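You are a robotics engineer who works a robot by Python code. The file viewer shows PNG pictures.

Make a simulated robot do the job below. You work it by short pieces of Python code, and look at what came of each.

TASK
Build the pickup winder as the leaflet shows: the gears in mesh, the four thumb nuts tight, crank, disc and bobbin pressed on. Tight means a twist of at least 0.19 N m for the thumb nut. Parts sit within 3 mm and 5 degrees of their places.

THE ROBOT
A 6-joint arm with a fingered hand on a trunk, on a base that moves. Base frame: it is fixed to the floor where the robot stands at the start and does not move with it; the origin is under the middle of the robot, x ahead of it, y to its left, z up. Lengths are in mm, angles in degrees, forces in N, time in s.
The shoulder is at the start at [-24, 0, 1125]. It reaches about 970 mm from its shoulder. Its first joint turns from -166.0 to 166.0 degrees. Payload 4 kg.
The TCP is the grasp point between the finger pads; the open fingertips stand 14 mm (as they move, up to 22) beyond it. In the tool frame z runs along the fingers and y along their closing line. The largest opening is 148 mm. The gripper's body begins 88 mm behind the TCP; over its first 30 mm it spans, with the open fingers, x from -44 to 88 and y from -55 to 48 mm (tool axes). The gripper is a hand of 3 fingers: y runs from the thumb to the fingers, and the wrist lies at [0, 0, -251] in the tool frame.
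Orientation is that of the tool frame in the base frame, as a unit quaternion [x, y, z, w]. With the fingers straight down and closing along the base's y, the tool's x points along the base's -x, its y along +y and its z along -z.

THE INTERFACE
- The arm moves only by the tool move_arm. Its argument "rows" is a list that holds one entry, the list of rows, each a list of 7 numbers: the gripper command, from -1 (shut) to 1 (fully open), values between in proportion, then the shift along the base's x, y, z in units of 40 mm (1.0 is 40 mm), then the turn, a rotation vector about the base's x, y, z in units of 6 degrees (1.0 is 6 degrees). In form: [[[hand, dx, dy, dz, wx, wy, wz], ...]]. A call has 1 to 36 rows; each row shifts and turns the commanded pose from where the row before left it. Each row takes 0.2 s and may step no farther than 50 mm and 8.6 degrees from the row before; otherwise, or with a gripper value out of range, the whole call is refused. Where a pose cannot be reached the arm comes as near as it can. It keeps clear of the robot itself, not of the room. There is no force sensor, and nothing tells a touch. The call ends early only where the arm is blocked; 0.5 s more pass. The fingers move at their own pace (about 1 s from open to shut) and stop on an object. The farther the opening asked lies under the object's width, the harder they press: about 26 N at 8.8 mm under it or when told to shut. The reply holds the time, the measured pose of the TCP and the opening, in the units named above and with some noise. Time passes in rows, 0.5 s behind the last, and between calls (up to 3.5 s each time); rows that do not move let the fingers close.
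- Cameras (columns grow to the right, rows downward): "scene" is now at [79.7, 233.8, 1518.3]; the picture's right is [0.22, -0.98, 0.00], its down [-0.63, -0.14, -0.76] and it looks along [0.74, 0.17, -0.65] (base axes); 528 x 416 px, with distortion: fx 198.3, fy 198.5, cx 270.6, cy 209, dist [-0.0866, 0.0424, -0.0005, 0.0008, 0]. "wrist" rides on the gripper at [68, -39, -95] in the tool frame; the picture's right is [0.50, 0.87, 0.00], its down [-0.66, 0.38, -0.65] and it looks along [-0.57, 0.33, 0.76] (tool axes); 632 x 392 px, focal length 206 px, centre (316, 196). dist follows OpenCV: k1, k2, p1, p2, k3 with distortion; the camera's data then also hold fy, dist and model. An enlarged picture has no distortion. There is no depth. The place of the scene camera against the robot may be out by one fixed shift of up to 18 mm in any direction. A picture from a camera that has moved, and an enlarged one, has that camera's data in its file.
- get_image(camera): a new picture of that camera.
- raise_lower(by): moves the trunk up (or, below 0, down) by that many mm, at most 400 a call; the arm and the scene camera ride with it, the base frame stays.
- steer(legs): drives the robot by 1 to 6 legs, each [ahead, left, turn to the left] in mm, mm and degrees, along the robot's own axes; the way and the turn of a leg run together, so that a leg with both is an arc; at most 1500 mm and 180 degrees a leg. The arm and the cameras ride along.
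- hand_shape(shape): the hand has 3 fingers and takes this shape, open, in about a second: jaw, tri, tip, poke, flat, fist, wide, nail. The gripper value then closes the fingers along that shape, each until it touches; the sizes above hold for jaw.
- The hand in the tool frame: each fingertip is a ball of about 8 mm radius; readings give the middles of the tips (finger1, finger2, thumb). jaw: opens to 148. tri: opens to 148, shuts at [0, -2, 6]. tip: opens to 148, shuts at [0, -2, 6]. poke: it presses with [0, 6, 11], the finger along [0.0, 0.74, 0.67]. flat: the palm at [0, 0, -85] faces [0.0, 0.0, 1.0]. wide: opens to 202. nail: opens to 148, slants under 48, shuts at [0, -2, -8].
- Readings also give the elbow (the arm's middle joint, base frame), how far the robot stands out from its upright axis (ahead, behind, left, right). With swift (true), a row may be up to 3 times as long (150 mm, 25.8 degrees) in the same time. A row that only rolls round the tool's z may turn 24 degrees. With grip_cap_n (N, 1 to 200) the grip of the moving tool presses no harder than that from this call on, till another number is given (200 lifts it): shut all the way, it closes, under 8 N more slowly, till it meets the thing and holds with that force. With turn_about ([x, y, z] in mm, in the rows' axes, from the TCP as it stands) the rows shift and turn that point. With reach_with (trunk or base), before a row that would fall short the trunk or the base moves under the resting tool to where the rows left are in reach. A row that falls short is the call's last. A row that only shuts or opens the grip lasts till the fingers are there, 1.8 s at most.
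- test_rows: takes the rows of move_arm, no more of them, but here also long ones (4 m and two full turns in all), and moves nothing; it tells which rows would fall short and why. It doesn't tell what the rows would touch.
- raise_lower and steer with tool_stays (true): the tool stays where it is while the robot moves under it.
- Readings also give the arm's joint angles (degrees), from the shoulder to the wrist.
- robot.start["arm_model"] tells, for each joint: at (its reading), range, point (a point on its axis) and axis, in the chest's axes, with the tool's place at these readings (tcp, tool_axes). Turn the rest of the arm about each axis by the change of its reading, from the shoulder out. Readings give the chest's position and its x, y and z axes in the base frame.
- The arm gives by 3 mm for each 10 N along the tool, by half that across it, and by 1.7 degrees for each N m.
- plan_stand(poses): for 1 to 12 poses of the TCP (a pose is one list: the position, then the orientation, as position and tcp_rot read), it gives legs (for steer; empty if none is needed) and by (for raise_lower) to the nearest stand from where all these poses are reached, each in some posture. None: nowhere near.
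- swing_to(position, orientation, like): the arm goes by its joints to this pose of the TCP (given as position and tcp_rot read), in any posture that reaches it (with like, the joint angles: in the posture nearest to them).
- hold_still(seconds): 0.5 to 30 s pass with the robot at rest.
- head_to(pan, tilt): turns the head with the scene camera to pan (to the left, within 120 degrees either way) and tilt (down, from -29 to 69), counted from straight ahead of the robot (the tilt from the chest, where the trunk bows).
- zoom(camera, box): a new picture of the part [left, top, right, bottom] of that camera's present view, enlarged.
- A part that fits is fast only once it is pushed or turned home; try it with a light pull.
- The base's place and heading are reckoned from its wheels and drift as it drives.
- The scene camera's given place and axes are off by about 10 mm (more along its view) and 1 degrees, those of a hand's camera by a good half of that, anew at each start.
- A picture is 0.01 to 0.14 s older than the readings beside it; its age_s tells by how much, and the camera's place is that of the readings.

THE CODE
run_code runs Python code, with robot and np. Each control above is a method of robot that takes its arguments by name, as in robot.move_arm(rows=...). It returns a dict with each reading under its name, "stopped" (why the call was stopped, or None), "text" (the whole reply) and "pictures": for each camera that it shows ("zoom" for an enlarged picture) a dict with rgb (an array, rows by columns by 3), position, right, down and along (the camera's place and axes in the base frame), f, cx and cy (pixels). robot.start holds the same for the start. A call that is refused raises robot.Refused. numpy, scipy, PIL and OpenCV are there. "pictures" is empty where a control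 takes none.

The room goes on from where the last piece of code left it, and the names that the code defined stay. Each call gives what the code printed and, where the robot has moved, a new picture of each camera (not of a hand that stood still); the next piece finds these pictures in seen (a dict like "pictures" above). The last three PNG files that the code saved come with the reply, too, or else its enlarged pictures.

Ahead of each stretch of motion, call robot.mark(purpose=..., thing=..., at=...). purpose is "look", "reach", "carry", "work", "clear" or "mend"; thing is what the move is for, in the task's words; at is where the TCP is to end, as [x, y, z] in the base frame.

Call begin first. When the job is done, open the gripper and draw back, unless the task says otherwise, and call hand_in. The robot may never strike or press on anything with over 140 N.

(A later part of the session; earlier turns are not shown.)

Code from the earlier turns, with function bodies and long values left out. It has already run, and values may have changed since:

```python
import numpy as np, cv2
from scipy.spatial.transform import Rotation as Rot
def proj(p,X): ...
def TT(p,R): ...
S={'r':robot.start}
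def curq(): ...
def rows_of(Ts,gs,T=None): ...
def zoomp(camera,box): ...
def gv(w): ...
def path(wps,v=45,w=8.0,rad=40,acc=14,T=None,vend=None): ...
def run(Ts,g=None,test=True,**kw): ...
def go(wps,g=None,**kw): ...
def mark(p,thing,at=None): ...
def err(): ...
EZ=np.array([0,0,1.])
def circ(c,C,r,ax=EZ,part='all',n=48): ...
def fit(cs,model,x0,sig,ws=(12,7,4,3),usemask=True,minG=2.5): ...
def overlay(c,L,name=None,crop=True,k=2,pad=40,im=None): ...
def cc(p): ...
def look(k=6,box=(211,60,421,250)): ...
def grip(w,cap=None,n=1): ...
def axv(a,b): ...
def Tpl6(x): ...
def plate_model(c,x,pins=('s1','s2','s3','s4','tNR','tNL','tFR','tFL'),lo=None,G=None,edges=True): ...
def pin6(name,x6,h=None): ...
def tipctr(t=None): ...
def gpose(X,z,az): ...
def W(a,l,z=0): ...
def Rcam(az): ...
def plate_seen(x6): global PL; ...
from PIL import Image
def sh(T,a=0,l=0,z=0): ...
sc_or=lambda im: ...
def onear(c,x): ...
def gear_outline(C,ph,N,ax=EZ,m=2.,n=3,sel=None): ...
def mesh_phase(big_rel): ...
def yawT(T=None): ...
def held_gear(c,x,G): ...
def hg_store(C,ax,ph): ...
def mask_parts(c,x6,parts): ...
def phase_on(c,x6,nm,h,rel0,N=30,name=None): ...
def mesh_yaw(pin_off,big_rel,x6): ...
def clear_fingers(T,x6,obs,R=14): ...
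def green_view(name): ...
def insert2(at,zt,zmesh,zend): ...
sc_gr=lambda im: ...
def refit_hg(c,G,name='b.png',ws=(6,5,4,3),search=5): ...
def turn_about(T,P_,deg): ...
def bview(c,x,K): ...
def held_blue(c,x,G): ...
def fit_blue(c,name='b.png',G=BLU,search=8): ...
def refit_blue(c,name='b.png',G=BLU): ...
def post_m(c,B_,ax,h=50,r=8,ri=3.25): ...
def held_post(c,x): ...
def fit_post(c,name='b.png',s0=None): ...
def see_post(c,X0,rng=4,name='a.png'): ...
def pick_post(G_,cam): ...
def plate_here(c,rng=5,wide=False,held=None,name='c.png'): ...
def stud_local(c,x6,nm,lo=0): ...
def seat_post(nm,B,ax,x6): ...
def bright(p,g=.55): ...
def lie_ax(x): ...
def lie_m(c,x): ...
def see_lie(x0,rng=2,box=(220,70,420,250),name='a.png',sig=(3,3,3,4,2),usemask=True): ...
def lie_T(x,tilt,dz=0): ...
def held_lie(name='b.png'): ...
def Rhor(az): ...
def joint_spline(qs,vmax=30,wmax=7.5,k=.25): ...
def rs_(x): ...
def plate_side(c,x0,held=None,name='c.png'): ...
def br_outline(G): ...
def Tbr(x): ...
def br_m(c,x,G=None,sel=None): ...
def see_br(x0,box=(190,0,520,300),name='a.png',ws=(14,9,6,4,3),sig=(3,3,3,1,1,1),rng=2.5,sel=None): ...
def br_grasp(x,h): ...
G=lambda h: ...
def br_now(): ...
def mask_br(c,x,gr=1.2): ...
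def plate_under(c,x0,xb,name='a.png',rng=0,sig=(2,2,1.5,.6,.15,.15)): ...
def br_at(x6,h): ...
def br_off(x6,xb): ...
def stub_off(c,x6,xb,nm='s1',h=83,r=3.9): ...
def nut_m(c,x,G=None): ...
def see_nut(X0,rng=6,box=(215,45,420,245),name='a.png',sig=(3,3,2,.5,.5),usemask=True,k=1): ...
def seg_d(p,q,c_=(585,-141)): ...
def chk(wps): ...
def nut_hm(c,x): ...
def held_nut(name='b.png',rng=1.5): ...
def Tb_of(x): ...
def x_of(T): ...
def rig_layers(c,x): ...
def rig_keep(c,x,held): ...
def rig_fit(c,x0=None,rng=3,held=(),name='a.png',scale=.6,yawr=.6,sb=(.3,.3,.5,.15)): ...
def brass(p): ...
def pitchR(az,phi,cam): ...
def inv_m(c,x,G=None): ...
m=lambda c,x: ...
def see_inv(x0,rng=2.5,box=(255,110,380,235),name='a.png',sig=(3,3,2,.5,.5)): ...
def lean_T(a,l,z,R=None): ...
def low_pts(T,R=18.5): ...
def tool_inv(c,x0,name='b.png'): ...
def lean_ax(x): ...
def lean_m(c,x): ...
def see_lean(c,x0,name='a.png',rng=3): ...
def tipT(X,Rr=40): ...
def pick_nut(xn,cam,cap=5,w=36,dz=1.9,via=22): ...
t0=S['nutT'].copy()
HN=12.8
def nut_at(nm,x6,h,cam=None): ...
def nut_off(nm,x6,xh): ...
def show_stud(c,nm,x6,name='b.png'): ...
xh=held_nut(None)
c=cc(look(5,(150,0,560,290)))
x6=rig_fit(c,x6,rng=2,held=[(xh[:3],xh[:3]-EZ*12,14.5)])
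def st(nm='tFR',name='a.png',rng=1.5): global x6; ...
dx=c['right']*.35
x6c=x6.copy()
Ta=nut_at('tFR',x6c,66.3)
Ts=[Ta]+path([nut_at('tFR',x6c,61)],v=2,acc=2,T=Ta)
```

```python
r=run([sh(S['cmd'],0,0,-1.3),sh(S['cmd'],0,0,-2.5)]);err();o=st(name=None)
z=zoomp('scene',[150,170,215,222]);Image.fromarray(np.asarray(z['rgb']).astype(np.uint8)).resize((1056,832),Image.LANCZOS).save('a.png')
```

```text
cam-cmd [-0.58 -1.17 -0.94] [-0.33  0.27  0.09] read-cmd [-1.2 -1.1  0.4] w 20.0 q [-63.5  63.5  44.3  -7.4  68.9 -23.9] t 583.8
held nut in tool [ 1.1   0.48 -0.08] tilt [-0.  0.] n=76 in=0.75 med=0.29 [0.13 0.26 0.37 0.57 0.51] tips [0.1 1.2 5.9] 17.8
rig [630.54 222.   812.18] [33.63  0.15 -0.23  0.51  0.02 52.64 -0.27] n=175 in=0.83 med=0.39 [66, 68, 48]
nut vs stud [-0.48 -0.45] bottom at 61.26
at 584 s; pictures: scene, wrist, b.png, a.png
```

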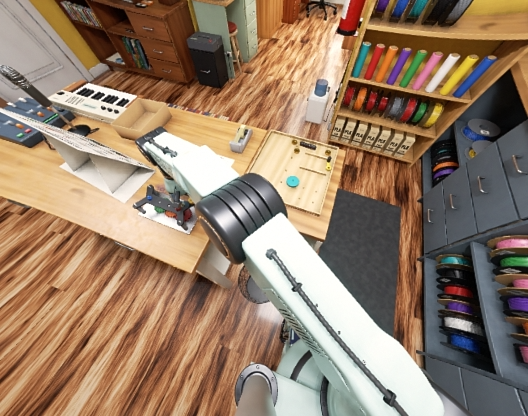

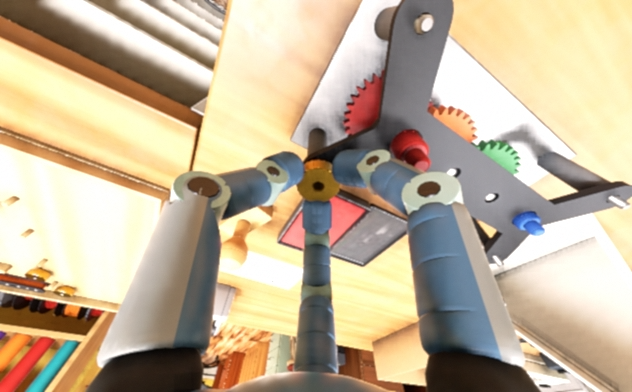

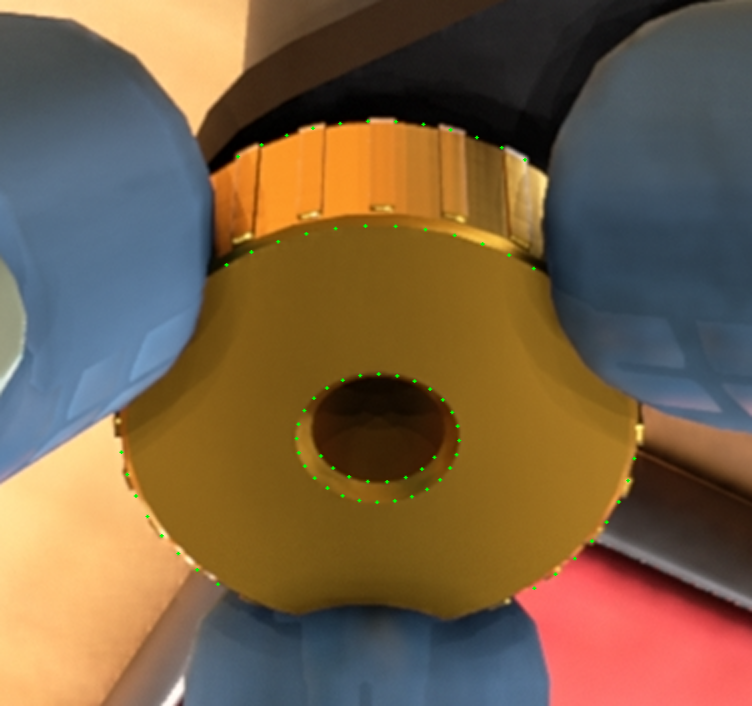

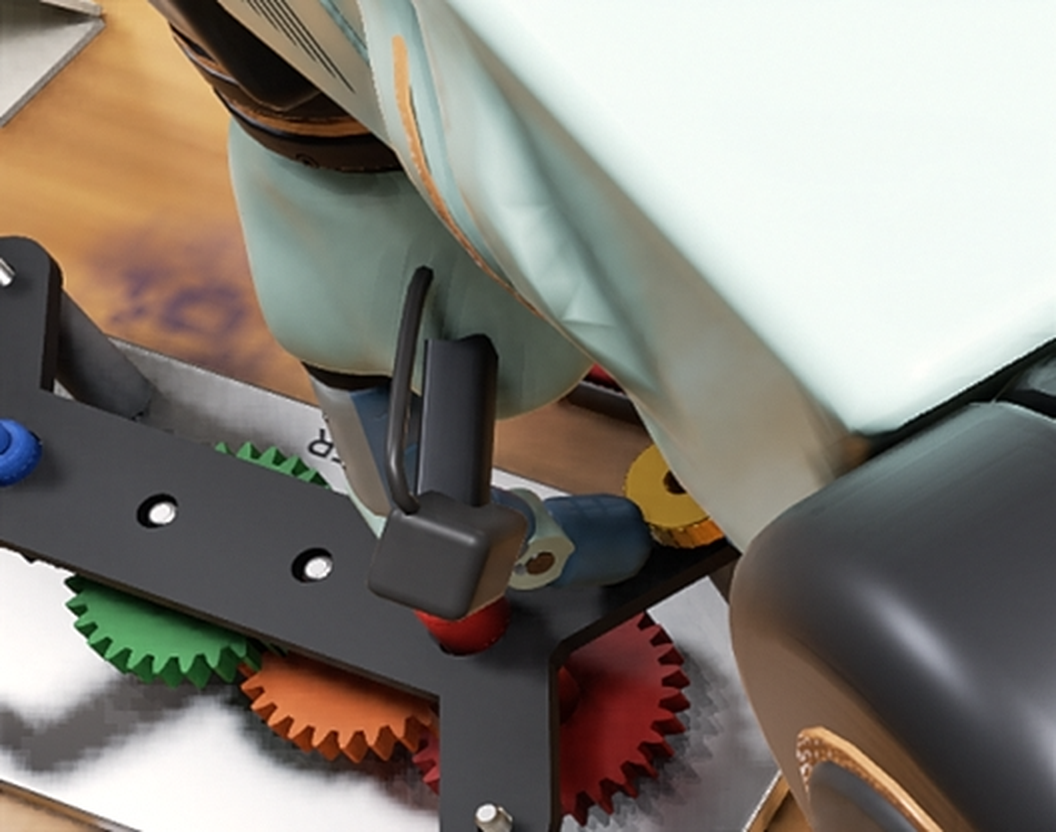

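```python
PC=np.array([.5,.7,0])
def roll(T,deg,dz=0,P=PC):
    R=T[:3,:3]@Rot.from_euler('z',deg,degrees=True).as_matrix();return TT(T[:3,3]+T[:3,:3]@P-R@P+EZ*dz,R)
def stroke(T,deg,dz=0,step=22):
    n=int(np.ceil(abs(deg)/step+1));w=np.ones(n);w[0]=w[-1]=.5;s=np.cumsum(w)/w.sum();return [roll(T,deg*t,dz*t) for t in s]
Ts=stroke(S['cmd'],186,-.5,16);print(robot.test_rows(rows=[rows_of(Ts,[-1]*len(Ts),S['cmd'])])['text'])
mark('work','thumb nut',Ts[-1][:3,3])
r=run(Ts);err();o=st(rng=2.5)
```

```text
every row is in reach
fingertips at the last pose, as now bent (base frame): [[491.0, 391.0, 880.0], [463.0, 375.0, 880.0], [465.0, 406.0, 880.0]]
cam-cmd [-1.35  0.59  0.1 ] [-0.04 -0.22  0.09] read-cmd [-0.3 -0.   1.5] w 19.0 q [-63.8  64.   43.4  -7.9  69.4 162.5] t 586.9
held nut in tool [1.36 0.99 0.24] tilt [ 0.7 -0.5] n=76 in=0.84 med=0.28 [0.12 0.19 0.29 0.45 0.49] tips [0.6 1.6 5.9] 18.3
rig [630.42 221.59 813.92] [33.62  0.36  0.27  0.56  0.14 52.55 -0.2 ] n=115 in=0.93 med=0.31 [37, 40, 48]
nut vs stud [0.46 0.06] bottom at 59.44
at 587 s; pictures: scene, wrist, b.png, a.png
```

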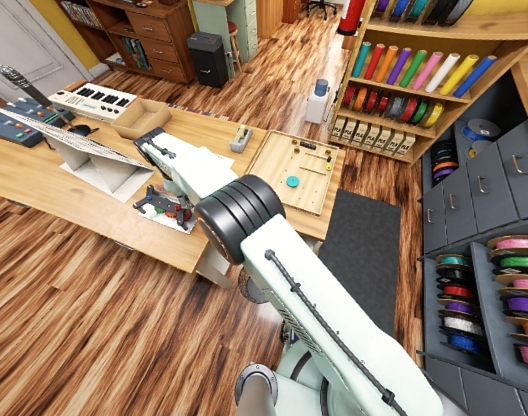

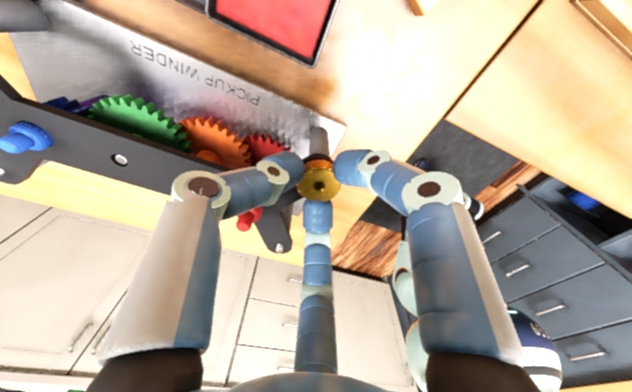

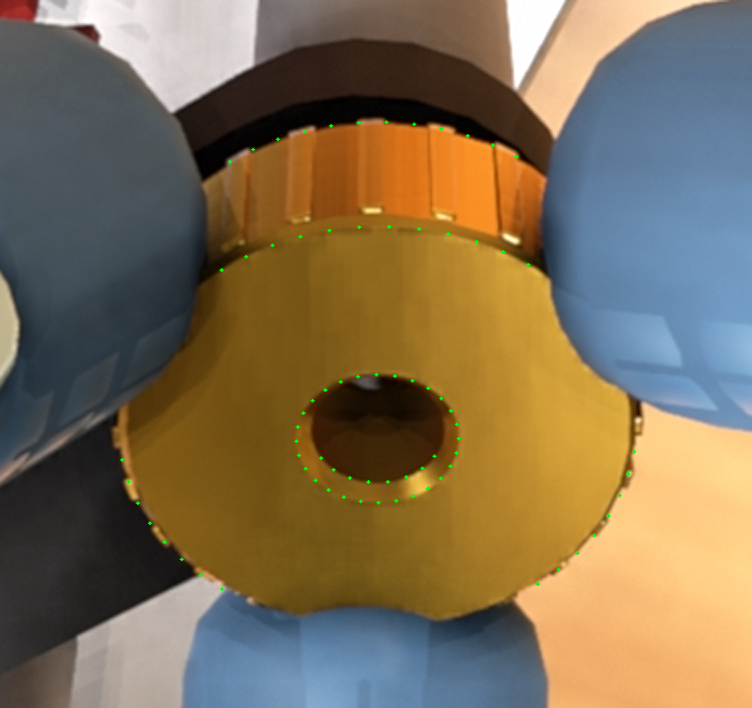

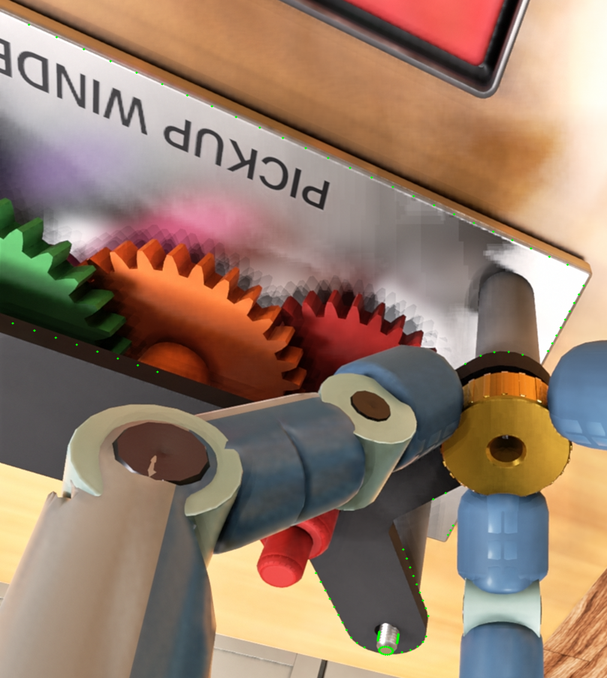

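```python
c=cc(look(6,(265,125,370,215)));xh=held_nut(None)
ends={'tFR':(-97.05,-42.6),'tNR':(-97.05,42.6),'tFL':(97.05,-42.6),'tNL':(97.05,42.6)}
Tb=Tb_of(x6);E=(Tb@[*ends['tFR'],0,1])[:3];print(E-pin6('tFR',x6,0))
m=lambda c,x:[circ(c,E+EZ*x[0],11.9,EZ,(-45,45),30),circ(c,E+EZ*x[1],11.9,EZ,(-45,45),30)]
c2=dict(c);c2['rgb']=np.clip((c['rgb']/255.)**.5*300,0,255).astype(np.uint8);c2.pop('sm')
x=fit(c2,m,[0,-5.3],[3,3],ws=(10,7,4),usemask=False,minG=.8);print(x,S['q']);z0=pin6('tFR',x6,0)[2]
print('bridge top',E[2]+x[0]-z0,'bottom',E[2]+x[1]-z0,'nut top',xh[2]-z0)
overlay(c2,m(c2,x)+nut_hm(c2,xh),'a.png',k=2,crop=False)
```

```text
held nut in tool [1.46 0.94 0.11] tilt [ 0.6 -0.6] n=76 in=0.87 med=0.24 [0.13 0.21 0.32 0.44 0.5 ] tips [0.6 1.6 5.9] 18.3
[-0.185 -0.069 57.835]
[ 0.476 -5.319] n=30 in=0.87 med=0.36
bridge top 58.31106907489084 bottom 52.51530678902054 nut top 72.36878316367836
at 587 s; pictures: a.png
```

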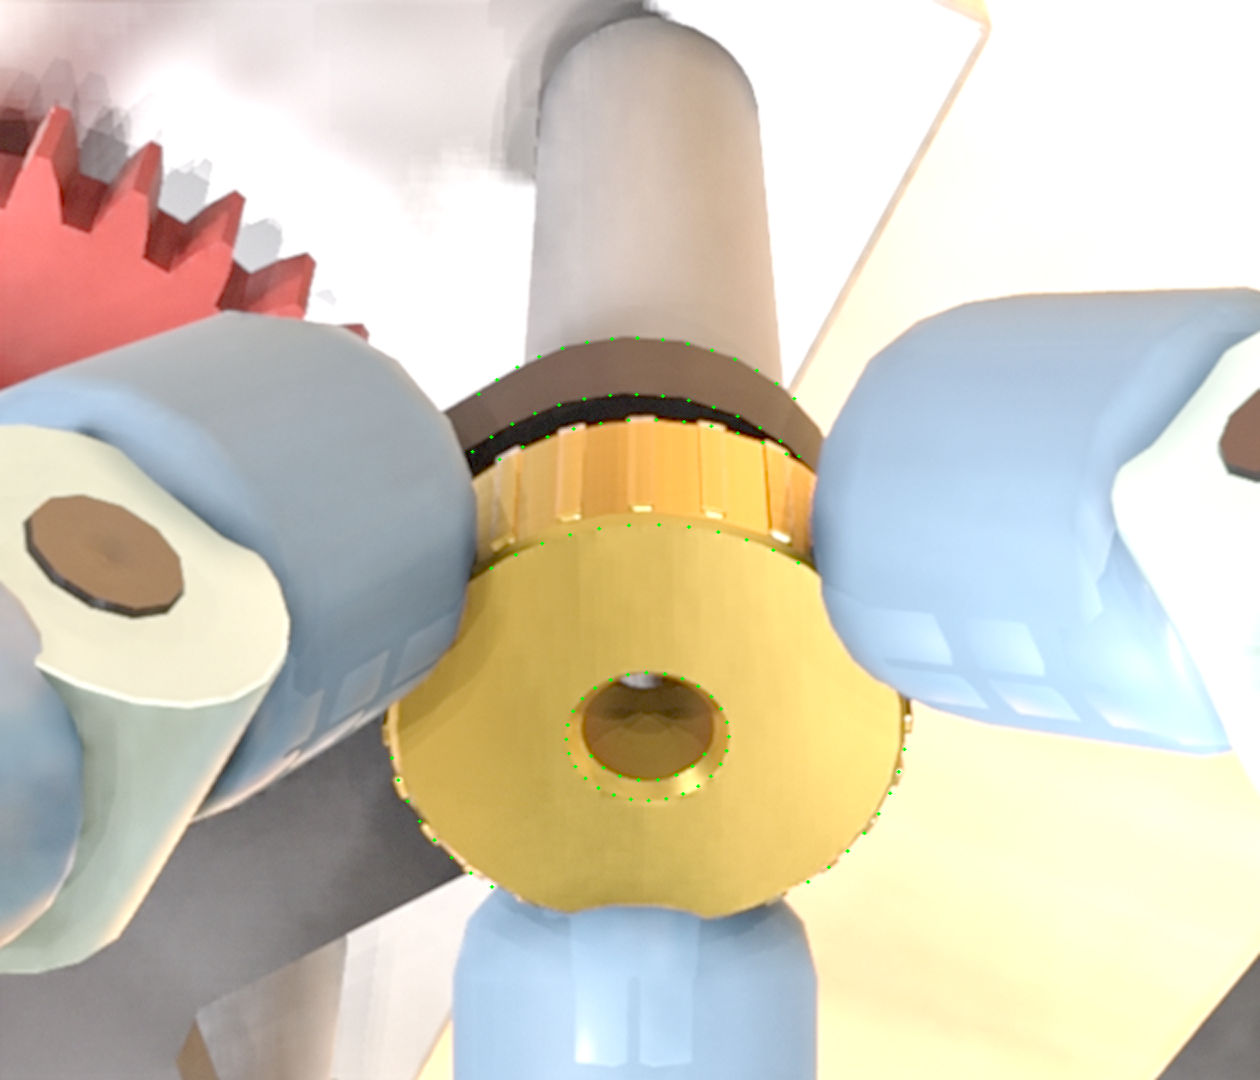

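```python
def rib_phase(c,x):
    ax=axv(x[3],x[4]);C=np.array(x[:3]);d=c['position']-C;a0=np.arctan2(d[1],d[0]);th=a0+np.radians(np.linspace(-30,30,241));g=c['rgb'].astype(np.float32).mean(2);I=0
    for h in (.9,1.1,1.3):
        P=C-ax*h+13.2*np.c_[np.cos(th),np.sin(th),0*th];uv=proj(c,P).astype(np.float32);I=I+cv2.remap(g,uv[None,:,0],uv[None,:,1],cv2.INTER_LINEAR)[0]
    I=I-cv2.GaussianBlur(I[None],(0,0),25)[0];f=(np.maximum(I,0)**2*np.exp(1j*24*th)).sum();return np.degrees(np.angle(f))/24%15
def nut_state(nm,name=None,rng=2.5,rname=None):
    global x6
    xh=held_nut(name);c1=S['fit'][0][0];ph=rib_phase(c1,xh)
    c=cc(look(5,(70,0,570,300)));x6=rig_fit(c,x6,rng=rng,held=[(xh[:3],xh[:3]-EZ*12,14.5)],name=rname);o=nut_off(nm,x6,xh)
    print('   rib phase on plate',round((ph-x6[3])%15,1),'plate yaw',round(x6[3],2),'J6',curq()[5].round(1));return o
def rewind(to=-162,w=31,lift=1.0,sink=0,P=None):
    T=S['cmd'].copy();deg=to-curq()[5];Ts=[T,sh(T,0,0,lift*.5)];Ts+=stroke(sh(T,0,0,lift),deg,0,23.5);Ts.append(sh(Ts[-1],0,0,-lift-sink))
    return run(Ts,[gv(w-5)]+[gv(w)]*(len(Ts)-1))
o=nut_state('tFR')
mark('work','thumb nut');r=rewind(sink=.8);err();r=grip(None,8)
o=nut_state('tFR','a.png')
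r=run(stroke(S['cmd'],324,-.9,22));err();o=nut_state('tFR','b.png')
```

```text
held nut in tool [1.33 1.01 0.3 ] tilt [ 0.7 -0.4] n=76 in=0.87 med=0.25 [0.12 0.18 0.27 0.44 0.46] tips [0.6 1.6 5.9] 18.3
rig [630.09 221.38 813.37] [33.64  0.14  0.85  0.32 -0.24 52.22 -0.65] n=152 in=0.89 med=0.27 [46, 59, 48]
nut vs stud [-0.02 -0.06] bottom at 59.98
   rib phase on plate 1.4 plate yaw 33.64 J6 162.5
cam-cmd [-1.68  0.59 -2.36] [-0.14 -0.28  0.14] read-cmd [-1.3 -0.7  0.4] w 30.5 q [ -63.8   64.1   43.5   -7.9   69.2 -162. ] t 591.4
w 20.3 [[16.9, 10.3, 6.1], [-14.5, 8.2, 5.9], [-0.3, -18.4, 6.1]] t 592.6
held nut in tool [ 2.42  0.06 -1.32] tilt [ 0.4 -0.2] n=76 in=0.84 med=0.26 [0.16 0.07 0.23 0.41 0.51] tips [ 1.8 -0.2  6. ] 18.4
rig [630.92 221.31 814.19] [33.78  0.24  0.93  0.45  0.75 51.85 -0.47] n=157 in=0.75 med=0.33 [72, 48, 41]
nut vs stud [-0.12 -0.35] bottom at 60.2
   rib phase on plate 10.0 plate yaw 33.78 J6 -161.9
cam-cmd [-1.6  -0.35 -1.92] [ 0.1  -0.32  0.1 ] read-cmd [-1.2 -0.9  0.3] w 21.1 q [-63.9  63.8  44.4  -8.1  68.5 162.2] t 596.3
held nut in tool [ 2.42  0.2  -1.64] tilt [ 0.7 -0.1] n=76 in=0.84 med=0.26 [0.09 0.14 0.23 0.45 0.38] tips [ 1.5 -0.4  6. ] 18.1
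rig [631.27 222.19 814.78] [33.55  0.27  0.84  0.61 -0.22 50.69 -0.27] n=154 in=0.88 med=0.27 [45, 61, 48]
nut vs stud [0.13 0.08] bottom at 59.03
   rib phase on plate 1.1 plate yaw 33.55 J6 162.2
at 596 s; pictures: scene, wrist, a.png, b.png
```

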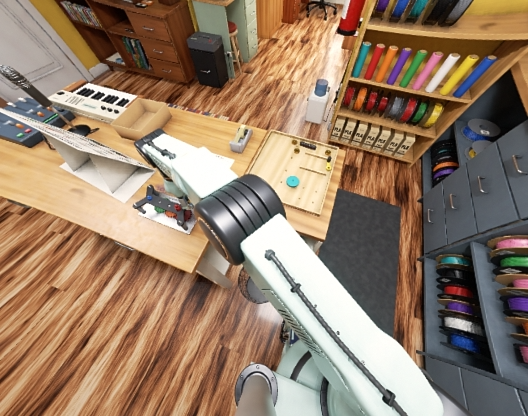

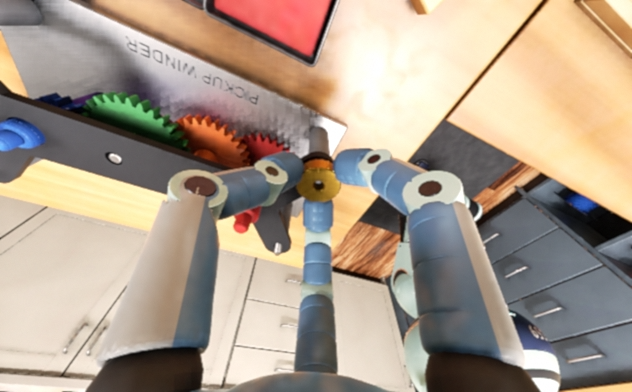

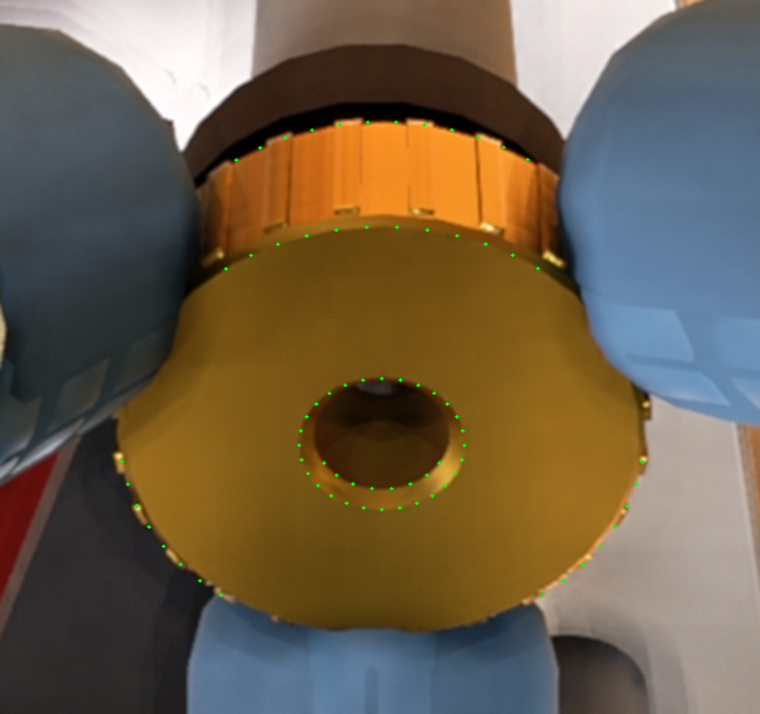

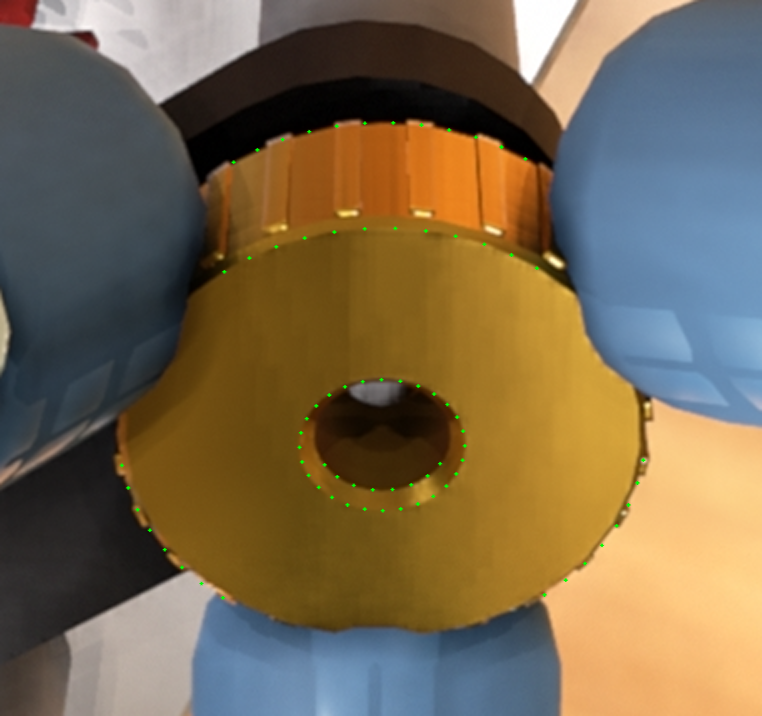

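```python
def rewind(nm,to=-162,w=31,lift=1.0,ztop=1.8,dx=None):
    T=S['cmd'].copy();deg=to-curq()[5];C=(T@np.r_[S['nutT'][:3],1])[:3]
    R1=roll(T,deg)[:3,:3];T1=TT(C-R1@np.r_[PC[:2],ztop],R1);d=T1[:3,3]-roll(T,deg)[:3,3]
    St=stroke(T,deg,0,23.5);n=len(St);up=max(d[2],0)+lift;Ts=[T,sh(T,0,0,up*.6)]
    for i,t in enumerate(St):
        t=t.copy();t[:2,3]+=d[:2]*min(1,(i+1)/4);t[2,3]+=up if i<n-1 else (up+d[2])/2;Ts.append(t)
    Ts.append(T1);r=run(Ts,[gv(w-5)]+[gv(w)]*(len(Ts)-1));S['nutT'][:3]=[PC[0],PC[1],ztop];return r
r=rewind('tFR');r=grip(None,8)
o=nut_state('tFR','a.png')
r=run(stroke(S['cmd'],324,-1.,22));err();o=nut_state('tFR','b.png')
```

```text
w 19.7 [[15.3, 8.4, 6.9], [-16.9, 9.5, 5.6], [-0.2, -16.4, 4.9]] t 601.8
held nut in tool [0.85 1.56 1.3 ] tilt [ 0.6 -0.5] n=76 in=0.78 med=0.25 [0.16 0.07 0.24 0.39 0.55] tips [-1.1  1.4  5.8] 17.8
rig [631.38 221.98 815.73] [33.54  0.63  0.52  0.64  0.13 50.46 -0.24] n=159 in=0.89 med=0.33 [73, 47, 41]
nut vs stud [ 0.14 -0.12] bottom at 58.94
   rib phase on plate 0.1 plate yaw 33.54 J6 -162.5
cam-cmd [-2.09  0.38 -1.1 ] [-0.03 -0.04 -0.07] read-cmd [-1.4 -0.9 -1.1] w 20.1 q [-63.7  64.2  43.2  -7.7  69.3 161.6] t 605.4
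held nut in tool [0.59 1.62 0.96] tilt [ 0.5 -0. ] n=76 in=0.83 med=0.26 [0.11 0.17 0.26 0.46 0.42] tips [-0.8  2.   5.6] 18.4
rig [631.8  221.2  815.29] [33.4   0.32  0.58  0.67 -0.42 50.78 -0.28] n=156 in=0.90 med=0.27 [46, 62, 48]
nut vs stud [0.2  0.32] bottom at 58.24
   rib phase on plate 6.6 plate yaw 33.4 J6 161.6
at 605 s; pictures: scene, wrist, a.png, b.png
```

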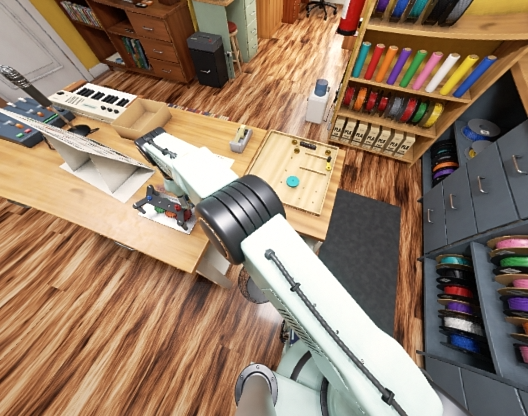

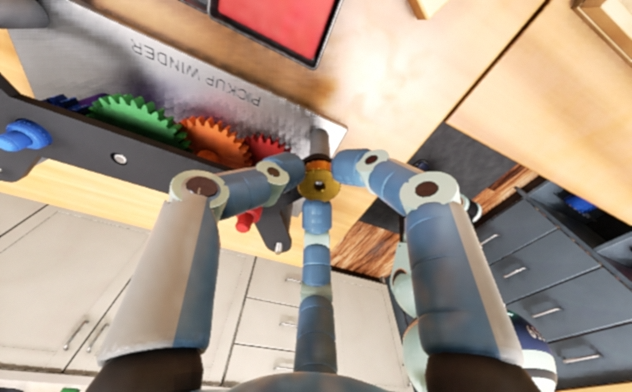

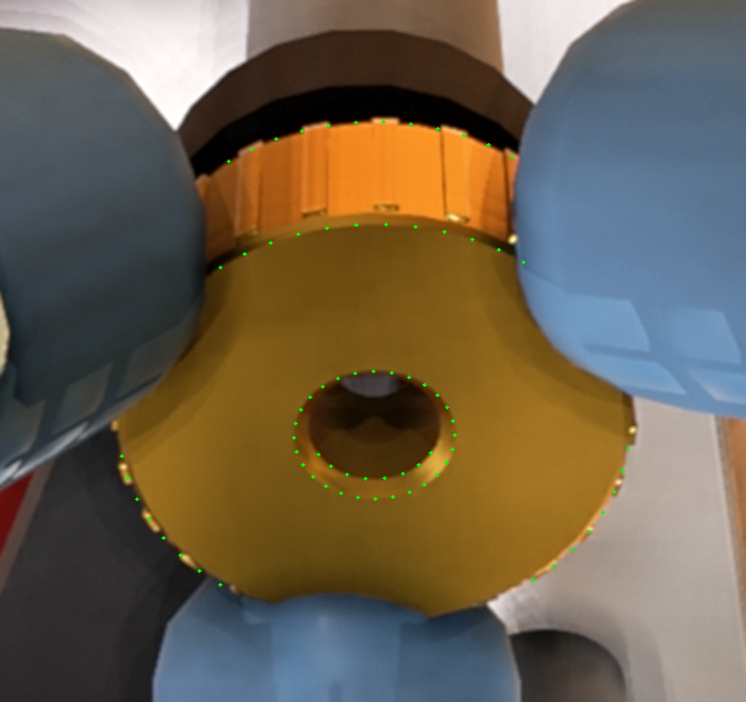

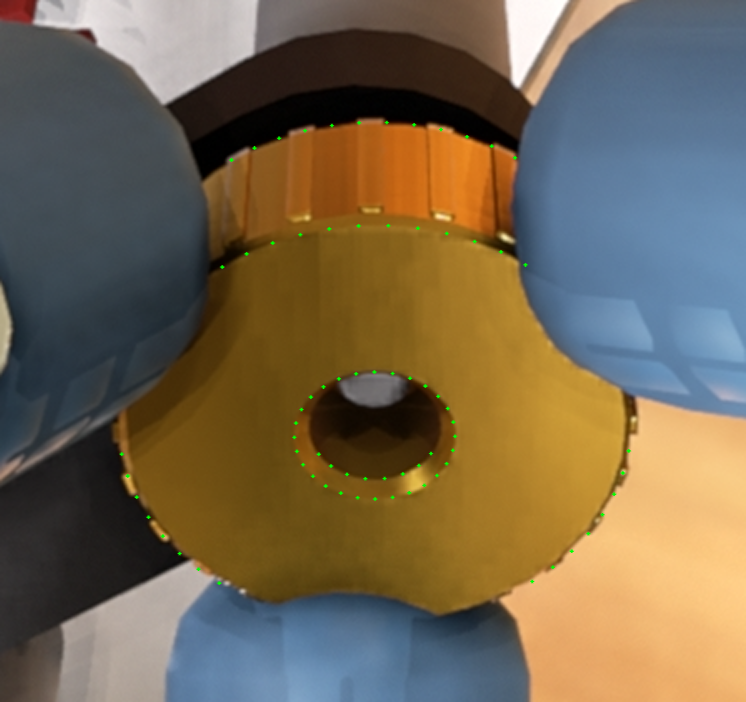

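```python
r=rewind('tFR');r=grip(None,8)
o=nut_state('tFR','a.png')
r=run(stroke(S['cmd'],324,-.8,22));err();o=nut_state('tFR','b.png')
```

```text
w 22.9 [[15.7, 10.5, 5.1], [-16.9, 9.6, 5.1], [-0.6, -17.8, 5.2]] t 610.8
held nut in tool [0.79 0.9  2.53] tilt [ 0.8 -0.5] n=75 in=0.80 med=0.30 [0.18 0.07 0.26 0.4  0.57] tips [-0.3  0.9  5.1] 18.7
rig [631.33 221.41 815.21] [33.65  0.55  0.65  0.59  0.06 50.46 -0.24] n=160 in=0.90 med=0.35 [72, 49, 41]
nut vs stud [ 0.25 -0.14] bottom at 58.04
   rib phase on plate 10.6 plate yaw 33.65 J6 -161.8
cam-cmd [-2.27 -0.23 -0.59] [ 0.06 -0.23  0.07] read-cmd [-1.5 -0.5  0.6] w 23.0 q [-63.7  63.9  43.8  -7.9  69.1 162.1] t 614.4
held nut in tool [0.68 0.28 2.53] tilt [ 0.8 -0.1] n=76 in=0.83 med=0.25 [0.1  0.15 0.25 0.49 0.4 ] tips [0.3 0.1 4.9] 18.8
rig [631.81 221.75 814.99] [33.45  0.42  0.73  0.66 -0.44 50.8  -0.27] n=148 in=0.93 med=0.26 [42, 58, 48]
nut vs stud [0.16 0.26] bottom at 57.3
   rib phase on plate 3.0 plate yaw 33.45 J6 162.1
at 614 s; pictures: scene, wrist, a.png, b.png
```

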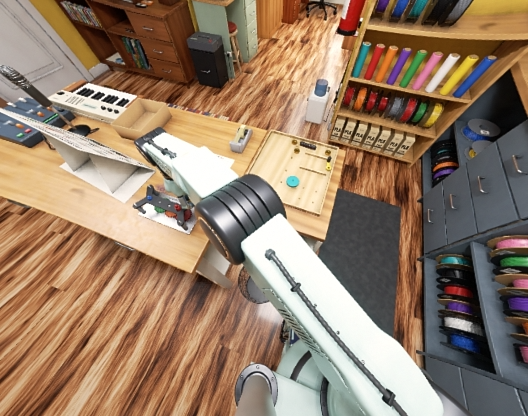

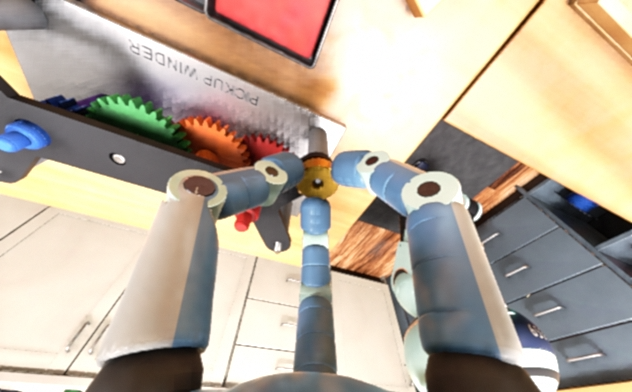

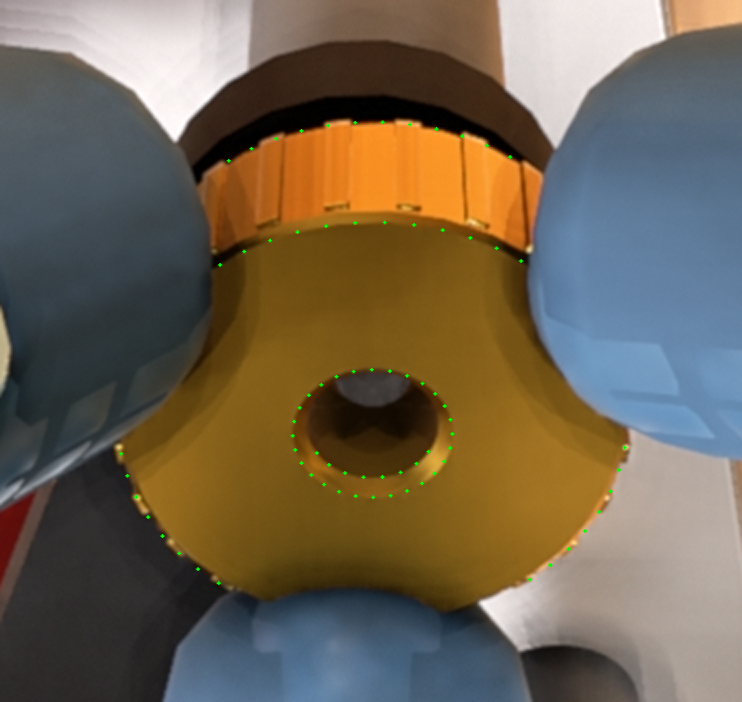

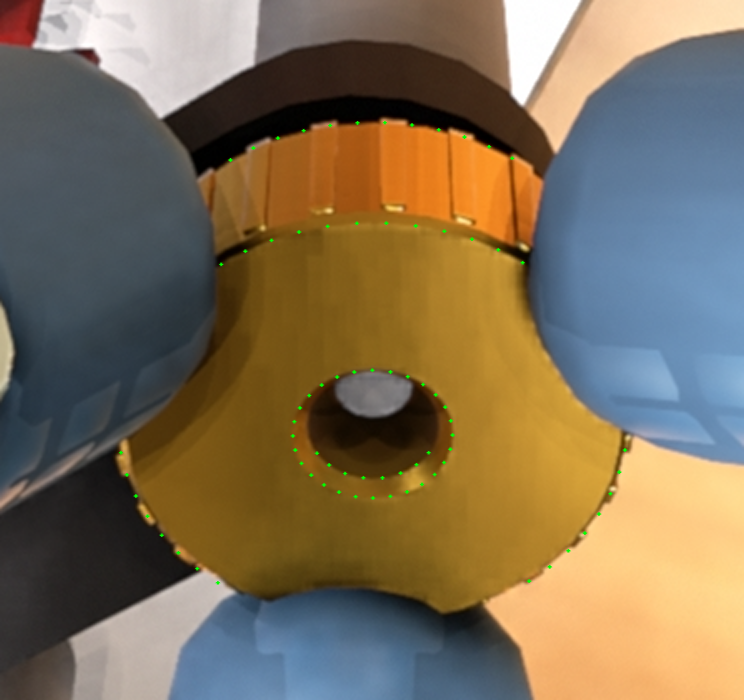

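```python
import inspect
out=[]
for f in [rewind,stroke,nut_state,grip,run,nut_at,nut_off,held_nut,pick_nut,see_nut,rig_fit,plate_seen,st,show_stud,roll]:
    try:
        out.append(inspect.getsource(f))
    except Exception as e:
        out.append(f.__name__+' nosrc '+str(inspect.signature(f)))
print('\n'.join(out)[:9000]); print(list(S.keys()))
```

```text
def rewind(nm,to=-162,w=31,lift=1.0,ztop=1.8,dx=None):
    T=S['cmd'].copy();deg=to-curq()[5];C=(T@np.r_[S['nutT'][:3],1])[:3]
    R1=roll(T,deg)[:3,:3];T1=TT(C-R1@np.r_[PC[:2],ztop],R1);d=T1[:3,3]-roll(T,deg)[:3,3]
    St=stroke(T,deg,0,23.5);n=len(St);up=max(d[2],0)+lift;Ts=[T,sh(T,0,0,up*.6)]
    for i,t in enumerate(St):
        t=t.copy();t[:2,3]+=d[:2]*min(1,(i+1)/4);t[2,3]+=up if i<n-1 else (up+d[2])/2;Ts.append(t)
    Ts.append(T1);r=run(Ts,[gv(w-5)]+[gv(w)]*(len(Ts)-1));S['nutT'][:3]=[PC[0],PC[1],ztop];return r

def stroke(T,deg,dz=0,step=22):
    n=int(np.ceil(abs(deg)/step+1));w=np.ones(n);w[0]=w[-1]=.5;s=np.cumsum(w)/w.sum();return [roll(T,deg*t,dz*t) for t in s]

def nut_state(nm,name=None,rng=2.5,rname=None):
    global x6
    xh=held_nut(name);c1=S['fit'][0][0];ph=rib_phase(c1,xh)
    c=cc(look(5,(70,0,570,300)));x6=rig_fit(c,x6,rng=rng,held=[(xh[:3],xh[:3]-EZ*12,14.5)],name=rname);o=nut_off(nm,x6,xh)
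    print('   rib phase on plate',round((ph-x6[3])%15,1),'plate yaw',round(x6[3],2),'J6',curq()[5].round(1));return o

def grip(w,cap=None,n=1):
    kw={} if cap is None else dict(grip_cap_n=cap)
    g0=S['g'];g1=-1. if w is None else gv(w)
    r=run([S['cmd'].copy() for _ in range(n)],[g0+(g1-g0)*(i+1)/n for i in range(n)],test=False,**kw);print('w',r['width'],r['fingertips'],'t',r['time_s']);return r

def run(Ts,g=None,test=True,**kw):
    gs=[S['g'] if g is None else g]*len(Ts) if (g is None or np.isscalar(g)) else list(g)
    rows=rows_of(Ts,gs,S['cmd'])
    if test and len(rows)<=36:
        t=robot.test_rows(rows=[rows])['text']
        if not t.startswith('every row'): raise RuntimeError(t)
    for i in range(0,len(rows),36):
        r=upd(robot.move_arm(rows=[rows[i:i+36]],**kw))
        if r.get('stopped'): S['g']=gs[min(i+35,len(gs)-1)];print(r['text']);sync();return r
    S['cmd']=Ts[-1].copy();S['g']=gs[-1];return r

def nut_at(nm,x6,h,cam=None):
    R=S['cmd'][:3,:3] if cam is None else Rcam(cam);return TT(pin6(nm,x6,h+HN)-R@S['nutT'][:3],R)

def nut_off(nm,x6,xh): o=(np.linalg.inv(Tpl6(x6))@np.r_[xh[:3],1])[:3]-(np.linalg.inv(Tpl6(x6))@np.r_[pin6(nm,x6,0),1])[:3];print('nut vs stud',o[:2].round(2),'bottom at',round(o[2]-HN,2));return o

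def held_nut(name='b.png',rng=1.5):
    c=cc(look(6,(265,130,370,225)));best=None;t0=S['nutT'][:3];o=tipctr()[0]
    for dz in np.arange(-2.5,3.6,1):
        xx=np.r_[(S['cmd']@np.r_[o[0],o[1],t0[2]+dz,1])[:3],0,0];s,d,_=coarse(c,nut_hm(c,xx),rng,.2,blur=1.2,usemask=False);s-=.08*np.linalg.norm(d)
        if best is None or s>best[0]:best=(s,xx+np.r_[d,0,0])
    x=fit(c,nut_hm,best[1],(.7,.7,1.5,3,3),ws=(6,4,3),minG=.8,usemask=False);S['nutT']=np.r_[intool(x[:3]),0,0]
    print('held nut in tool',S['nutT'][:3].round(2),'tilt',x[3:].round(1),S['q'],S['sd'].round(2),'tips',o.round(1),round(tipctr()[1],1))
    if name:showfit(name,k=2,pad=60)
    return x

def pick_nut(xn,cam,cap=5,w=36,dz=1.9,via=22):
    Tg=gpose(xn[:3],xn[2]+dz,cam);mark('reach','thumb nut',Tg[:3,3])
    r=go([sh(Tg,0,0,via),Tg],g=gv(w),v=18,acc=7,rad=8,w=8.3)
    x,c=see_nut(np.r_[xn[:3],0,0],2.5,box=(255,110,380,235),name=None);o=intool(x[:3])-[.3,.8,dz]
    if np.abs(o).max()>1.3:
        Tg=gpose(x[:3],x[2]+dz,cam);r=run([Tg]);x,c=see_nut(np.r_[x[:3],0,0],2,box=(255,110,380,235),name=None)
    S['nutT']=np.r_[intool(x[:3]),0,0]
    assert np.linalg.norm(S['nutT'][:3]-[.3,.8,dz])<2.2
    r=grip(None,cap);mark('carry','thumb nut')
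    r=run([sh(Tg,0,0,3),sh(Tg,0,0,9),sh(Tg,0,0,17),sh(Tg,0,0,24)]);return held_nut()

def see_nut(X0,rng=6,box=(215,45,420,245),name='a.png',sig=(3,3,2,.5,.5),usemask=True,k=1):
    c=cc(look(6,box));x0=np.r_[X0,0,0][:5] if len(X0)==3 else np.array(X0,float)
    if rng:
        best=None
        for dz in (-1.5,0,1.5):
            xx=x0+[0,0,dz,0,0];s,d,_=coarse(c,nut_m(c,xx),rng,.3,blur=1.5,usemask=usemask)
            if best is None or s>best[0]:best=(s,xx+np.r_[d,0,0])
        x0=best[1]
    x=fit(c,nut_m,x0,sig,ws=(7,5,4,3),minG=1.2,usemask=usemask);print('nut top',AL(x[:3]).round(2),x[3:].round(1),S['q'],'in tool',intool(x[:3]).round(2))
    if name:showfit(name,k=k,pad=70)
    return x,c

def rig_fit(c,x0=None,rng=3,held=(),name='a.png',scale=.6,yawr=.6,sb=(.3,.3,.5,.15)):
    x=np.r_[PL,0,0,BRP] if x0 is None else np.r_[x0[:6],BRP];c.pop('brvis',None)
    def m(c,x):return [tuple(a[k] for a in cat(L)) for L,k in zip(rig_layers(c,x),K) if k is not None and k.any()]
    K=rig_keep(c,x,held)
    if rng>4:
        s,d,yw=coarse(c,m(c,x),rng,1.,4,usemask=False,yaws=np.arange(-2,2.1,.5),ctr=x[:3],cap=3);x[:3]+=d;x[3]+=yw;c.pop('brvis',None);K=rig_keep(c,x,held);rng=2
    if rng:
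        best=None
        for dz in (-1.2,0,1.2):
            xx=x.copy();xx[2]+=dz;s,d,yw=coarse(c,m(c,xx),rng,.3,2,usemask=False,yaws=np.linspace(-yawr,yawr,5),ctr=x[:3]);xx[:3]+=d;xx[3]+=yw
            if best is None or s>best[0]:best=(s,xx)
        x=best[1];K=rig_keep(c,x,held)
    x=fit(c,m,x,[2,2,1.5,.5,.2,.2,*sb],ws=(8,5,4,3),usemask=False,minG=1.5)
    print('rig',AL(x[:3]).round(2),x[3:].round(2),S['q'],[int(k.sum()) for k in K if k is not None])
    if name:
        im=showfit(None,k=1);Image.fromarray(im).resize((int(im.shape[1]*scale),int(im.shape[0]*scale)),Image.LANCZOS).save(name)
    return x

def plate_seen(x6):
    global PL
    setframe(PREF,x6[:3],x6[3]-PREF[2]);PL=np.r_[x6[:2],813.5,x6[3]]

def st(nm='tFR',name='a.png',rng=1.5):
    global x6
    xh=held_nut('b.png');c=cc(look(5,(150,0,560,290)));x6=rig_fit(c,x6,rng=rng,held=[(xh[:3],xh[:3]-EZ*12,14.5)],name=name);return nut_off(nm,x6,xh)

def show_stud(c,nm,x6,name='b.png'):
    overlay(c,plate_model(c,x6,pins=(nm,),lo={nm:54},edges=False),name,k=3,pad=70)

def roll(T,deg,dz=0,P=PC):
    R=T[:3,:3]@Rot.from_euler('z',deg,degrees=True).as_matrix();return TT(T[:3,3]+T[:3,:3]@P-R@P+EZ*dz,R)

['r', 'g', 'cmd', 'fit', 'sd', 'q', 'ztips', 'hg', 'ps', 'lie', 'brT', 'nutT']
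at 614 s; pictures: none, as the robot has not moved
```

```python
mark('work','thumb nut',S['cmd'][:3,3])
r=rewind('tFR'); r=grip(None,8); o=nut_state('tFR','b.png',rname='a.png')
```

```text
w 21.9 [[16.1, 8.3, 6.3], [-16.5, 9.2, 5.8], [-1.0, -17.4, 6.2]] t 619.9
held nut in tool [0.69 1.33 0.78] tilt [ 0.8 -1. ] n=76 in=0.79 med=0.30 [0.19 0.08 0.28 0.39 0.6 ] tips [-0.4  0.8  6.1] 18.2
rig [631.46 221.99 816.17] [33.32  0.61  0.85  0.39  0.21 50.86 -0.07] n=163 in=0.53 med=0.90 [74, 48, 42]
nut vs stud [ 0.3  -0.26] bottom at 57.56
   rib phase on plate 12.5 plate yaw 33.32 J6 -161.9
at 620 s; pictures: scene, wrist, b.png, a.png
```

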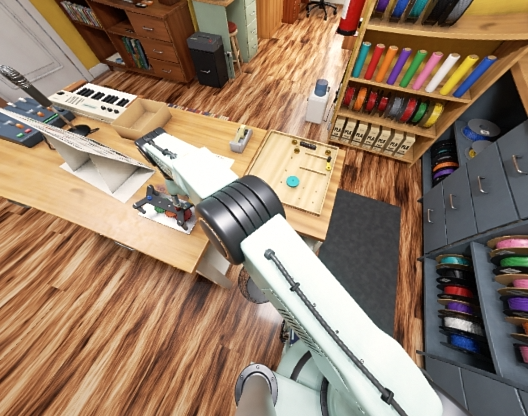

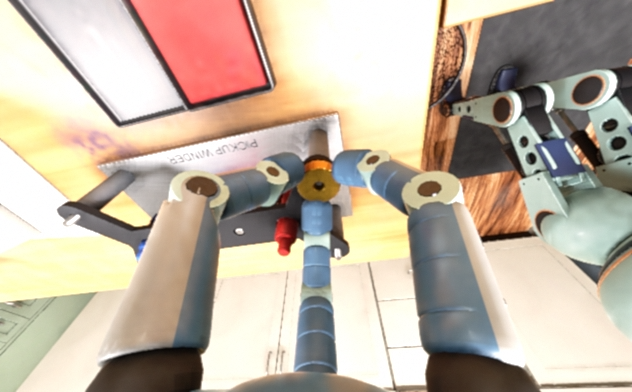

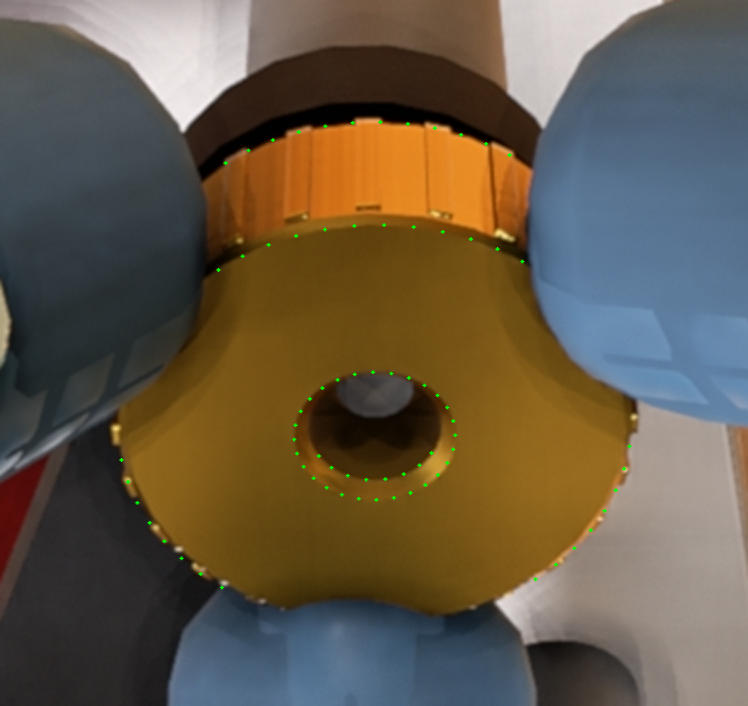

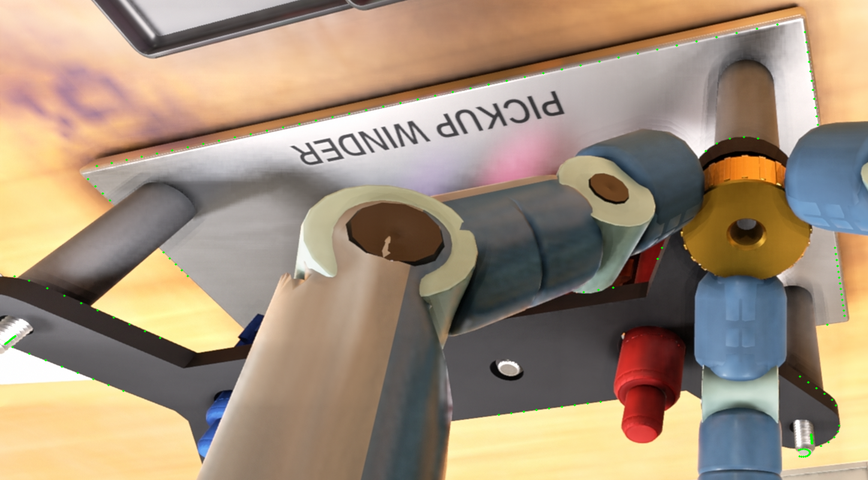

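```python
r=run(stroke(S['cmd'],165,-.45,22)); print(r['width'],r['fingertips']); o=nut_state('tFR','b.png',rname='a.png')
```

```text
22.0 [[17.2, 8.1, 5.8], [-15.4, 8.9, 4.6], [0.3, -16.8, 5.3]]
held nut in tool [1.43 0.52 0.71] tilt [-0.3 -0.1] n=76 in=0.79 med=0.27 [0.17 0.13 0.28 0.44 0.51] tips [0.7 1.1 5.2] 17.9
rig [631.08 221.72 817.74] [33.72  0.5   0.9   0.64  0.15 51.29 -0.42] n=104 in=0.72 med=0.44 [48, 62, 0]
nut vs stud [-0.64  0.41] bottom at 55.44
   rib phase on plate 9.3 plate yaw 33.72 J6 3.0
at 622 s; pictures: scene, wrist, b.png, a.png
```

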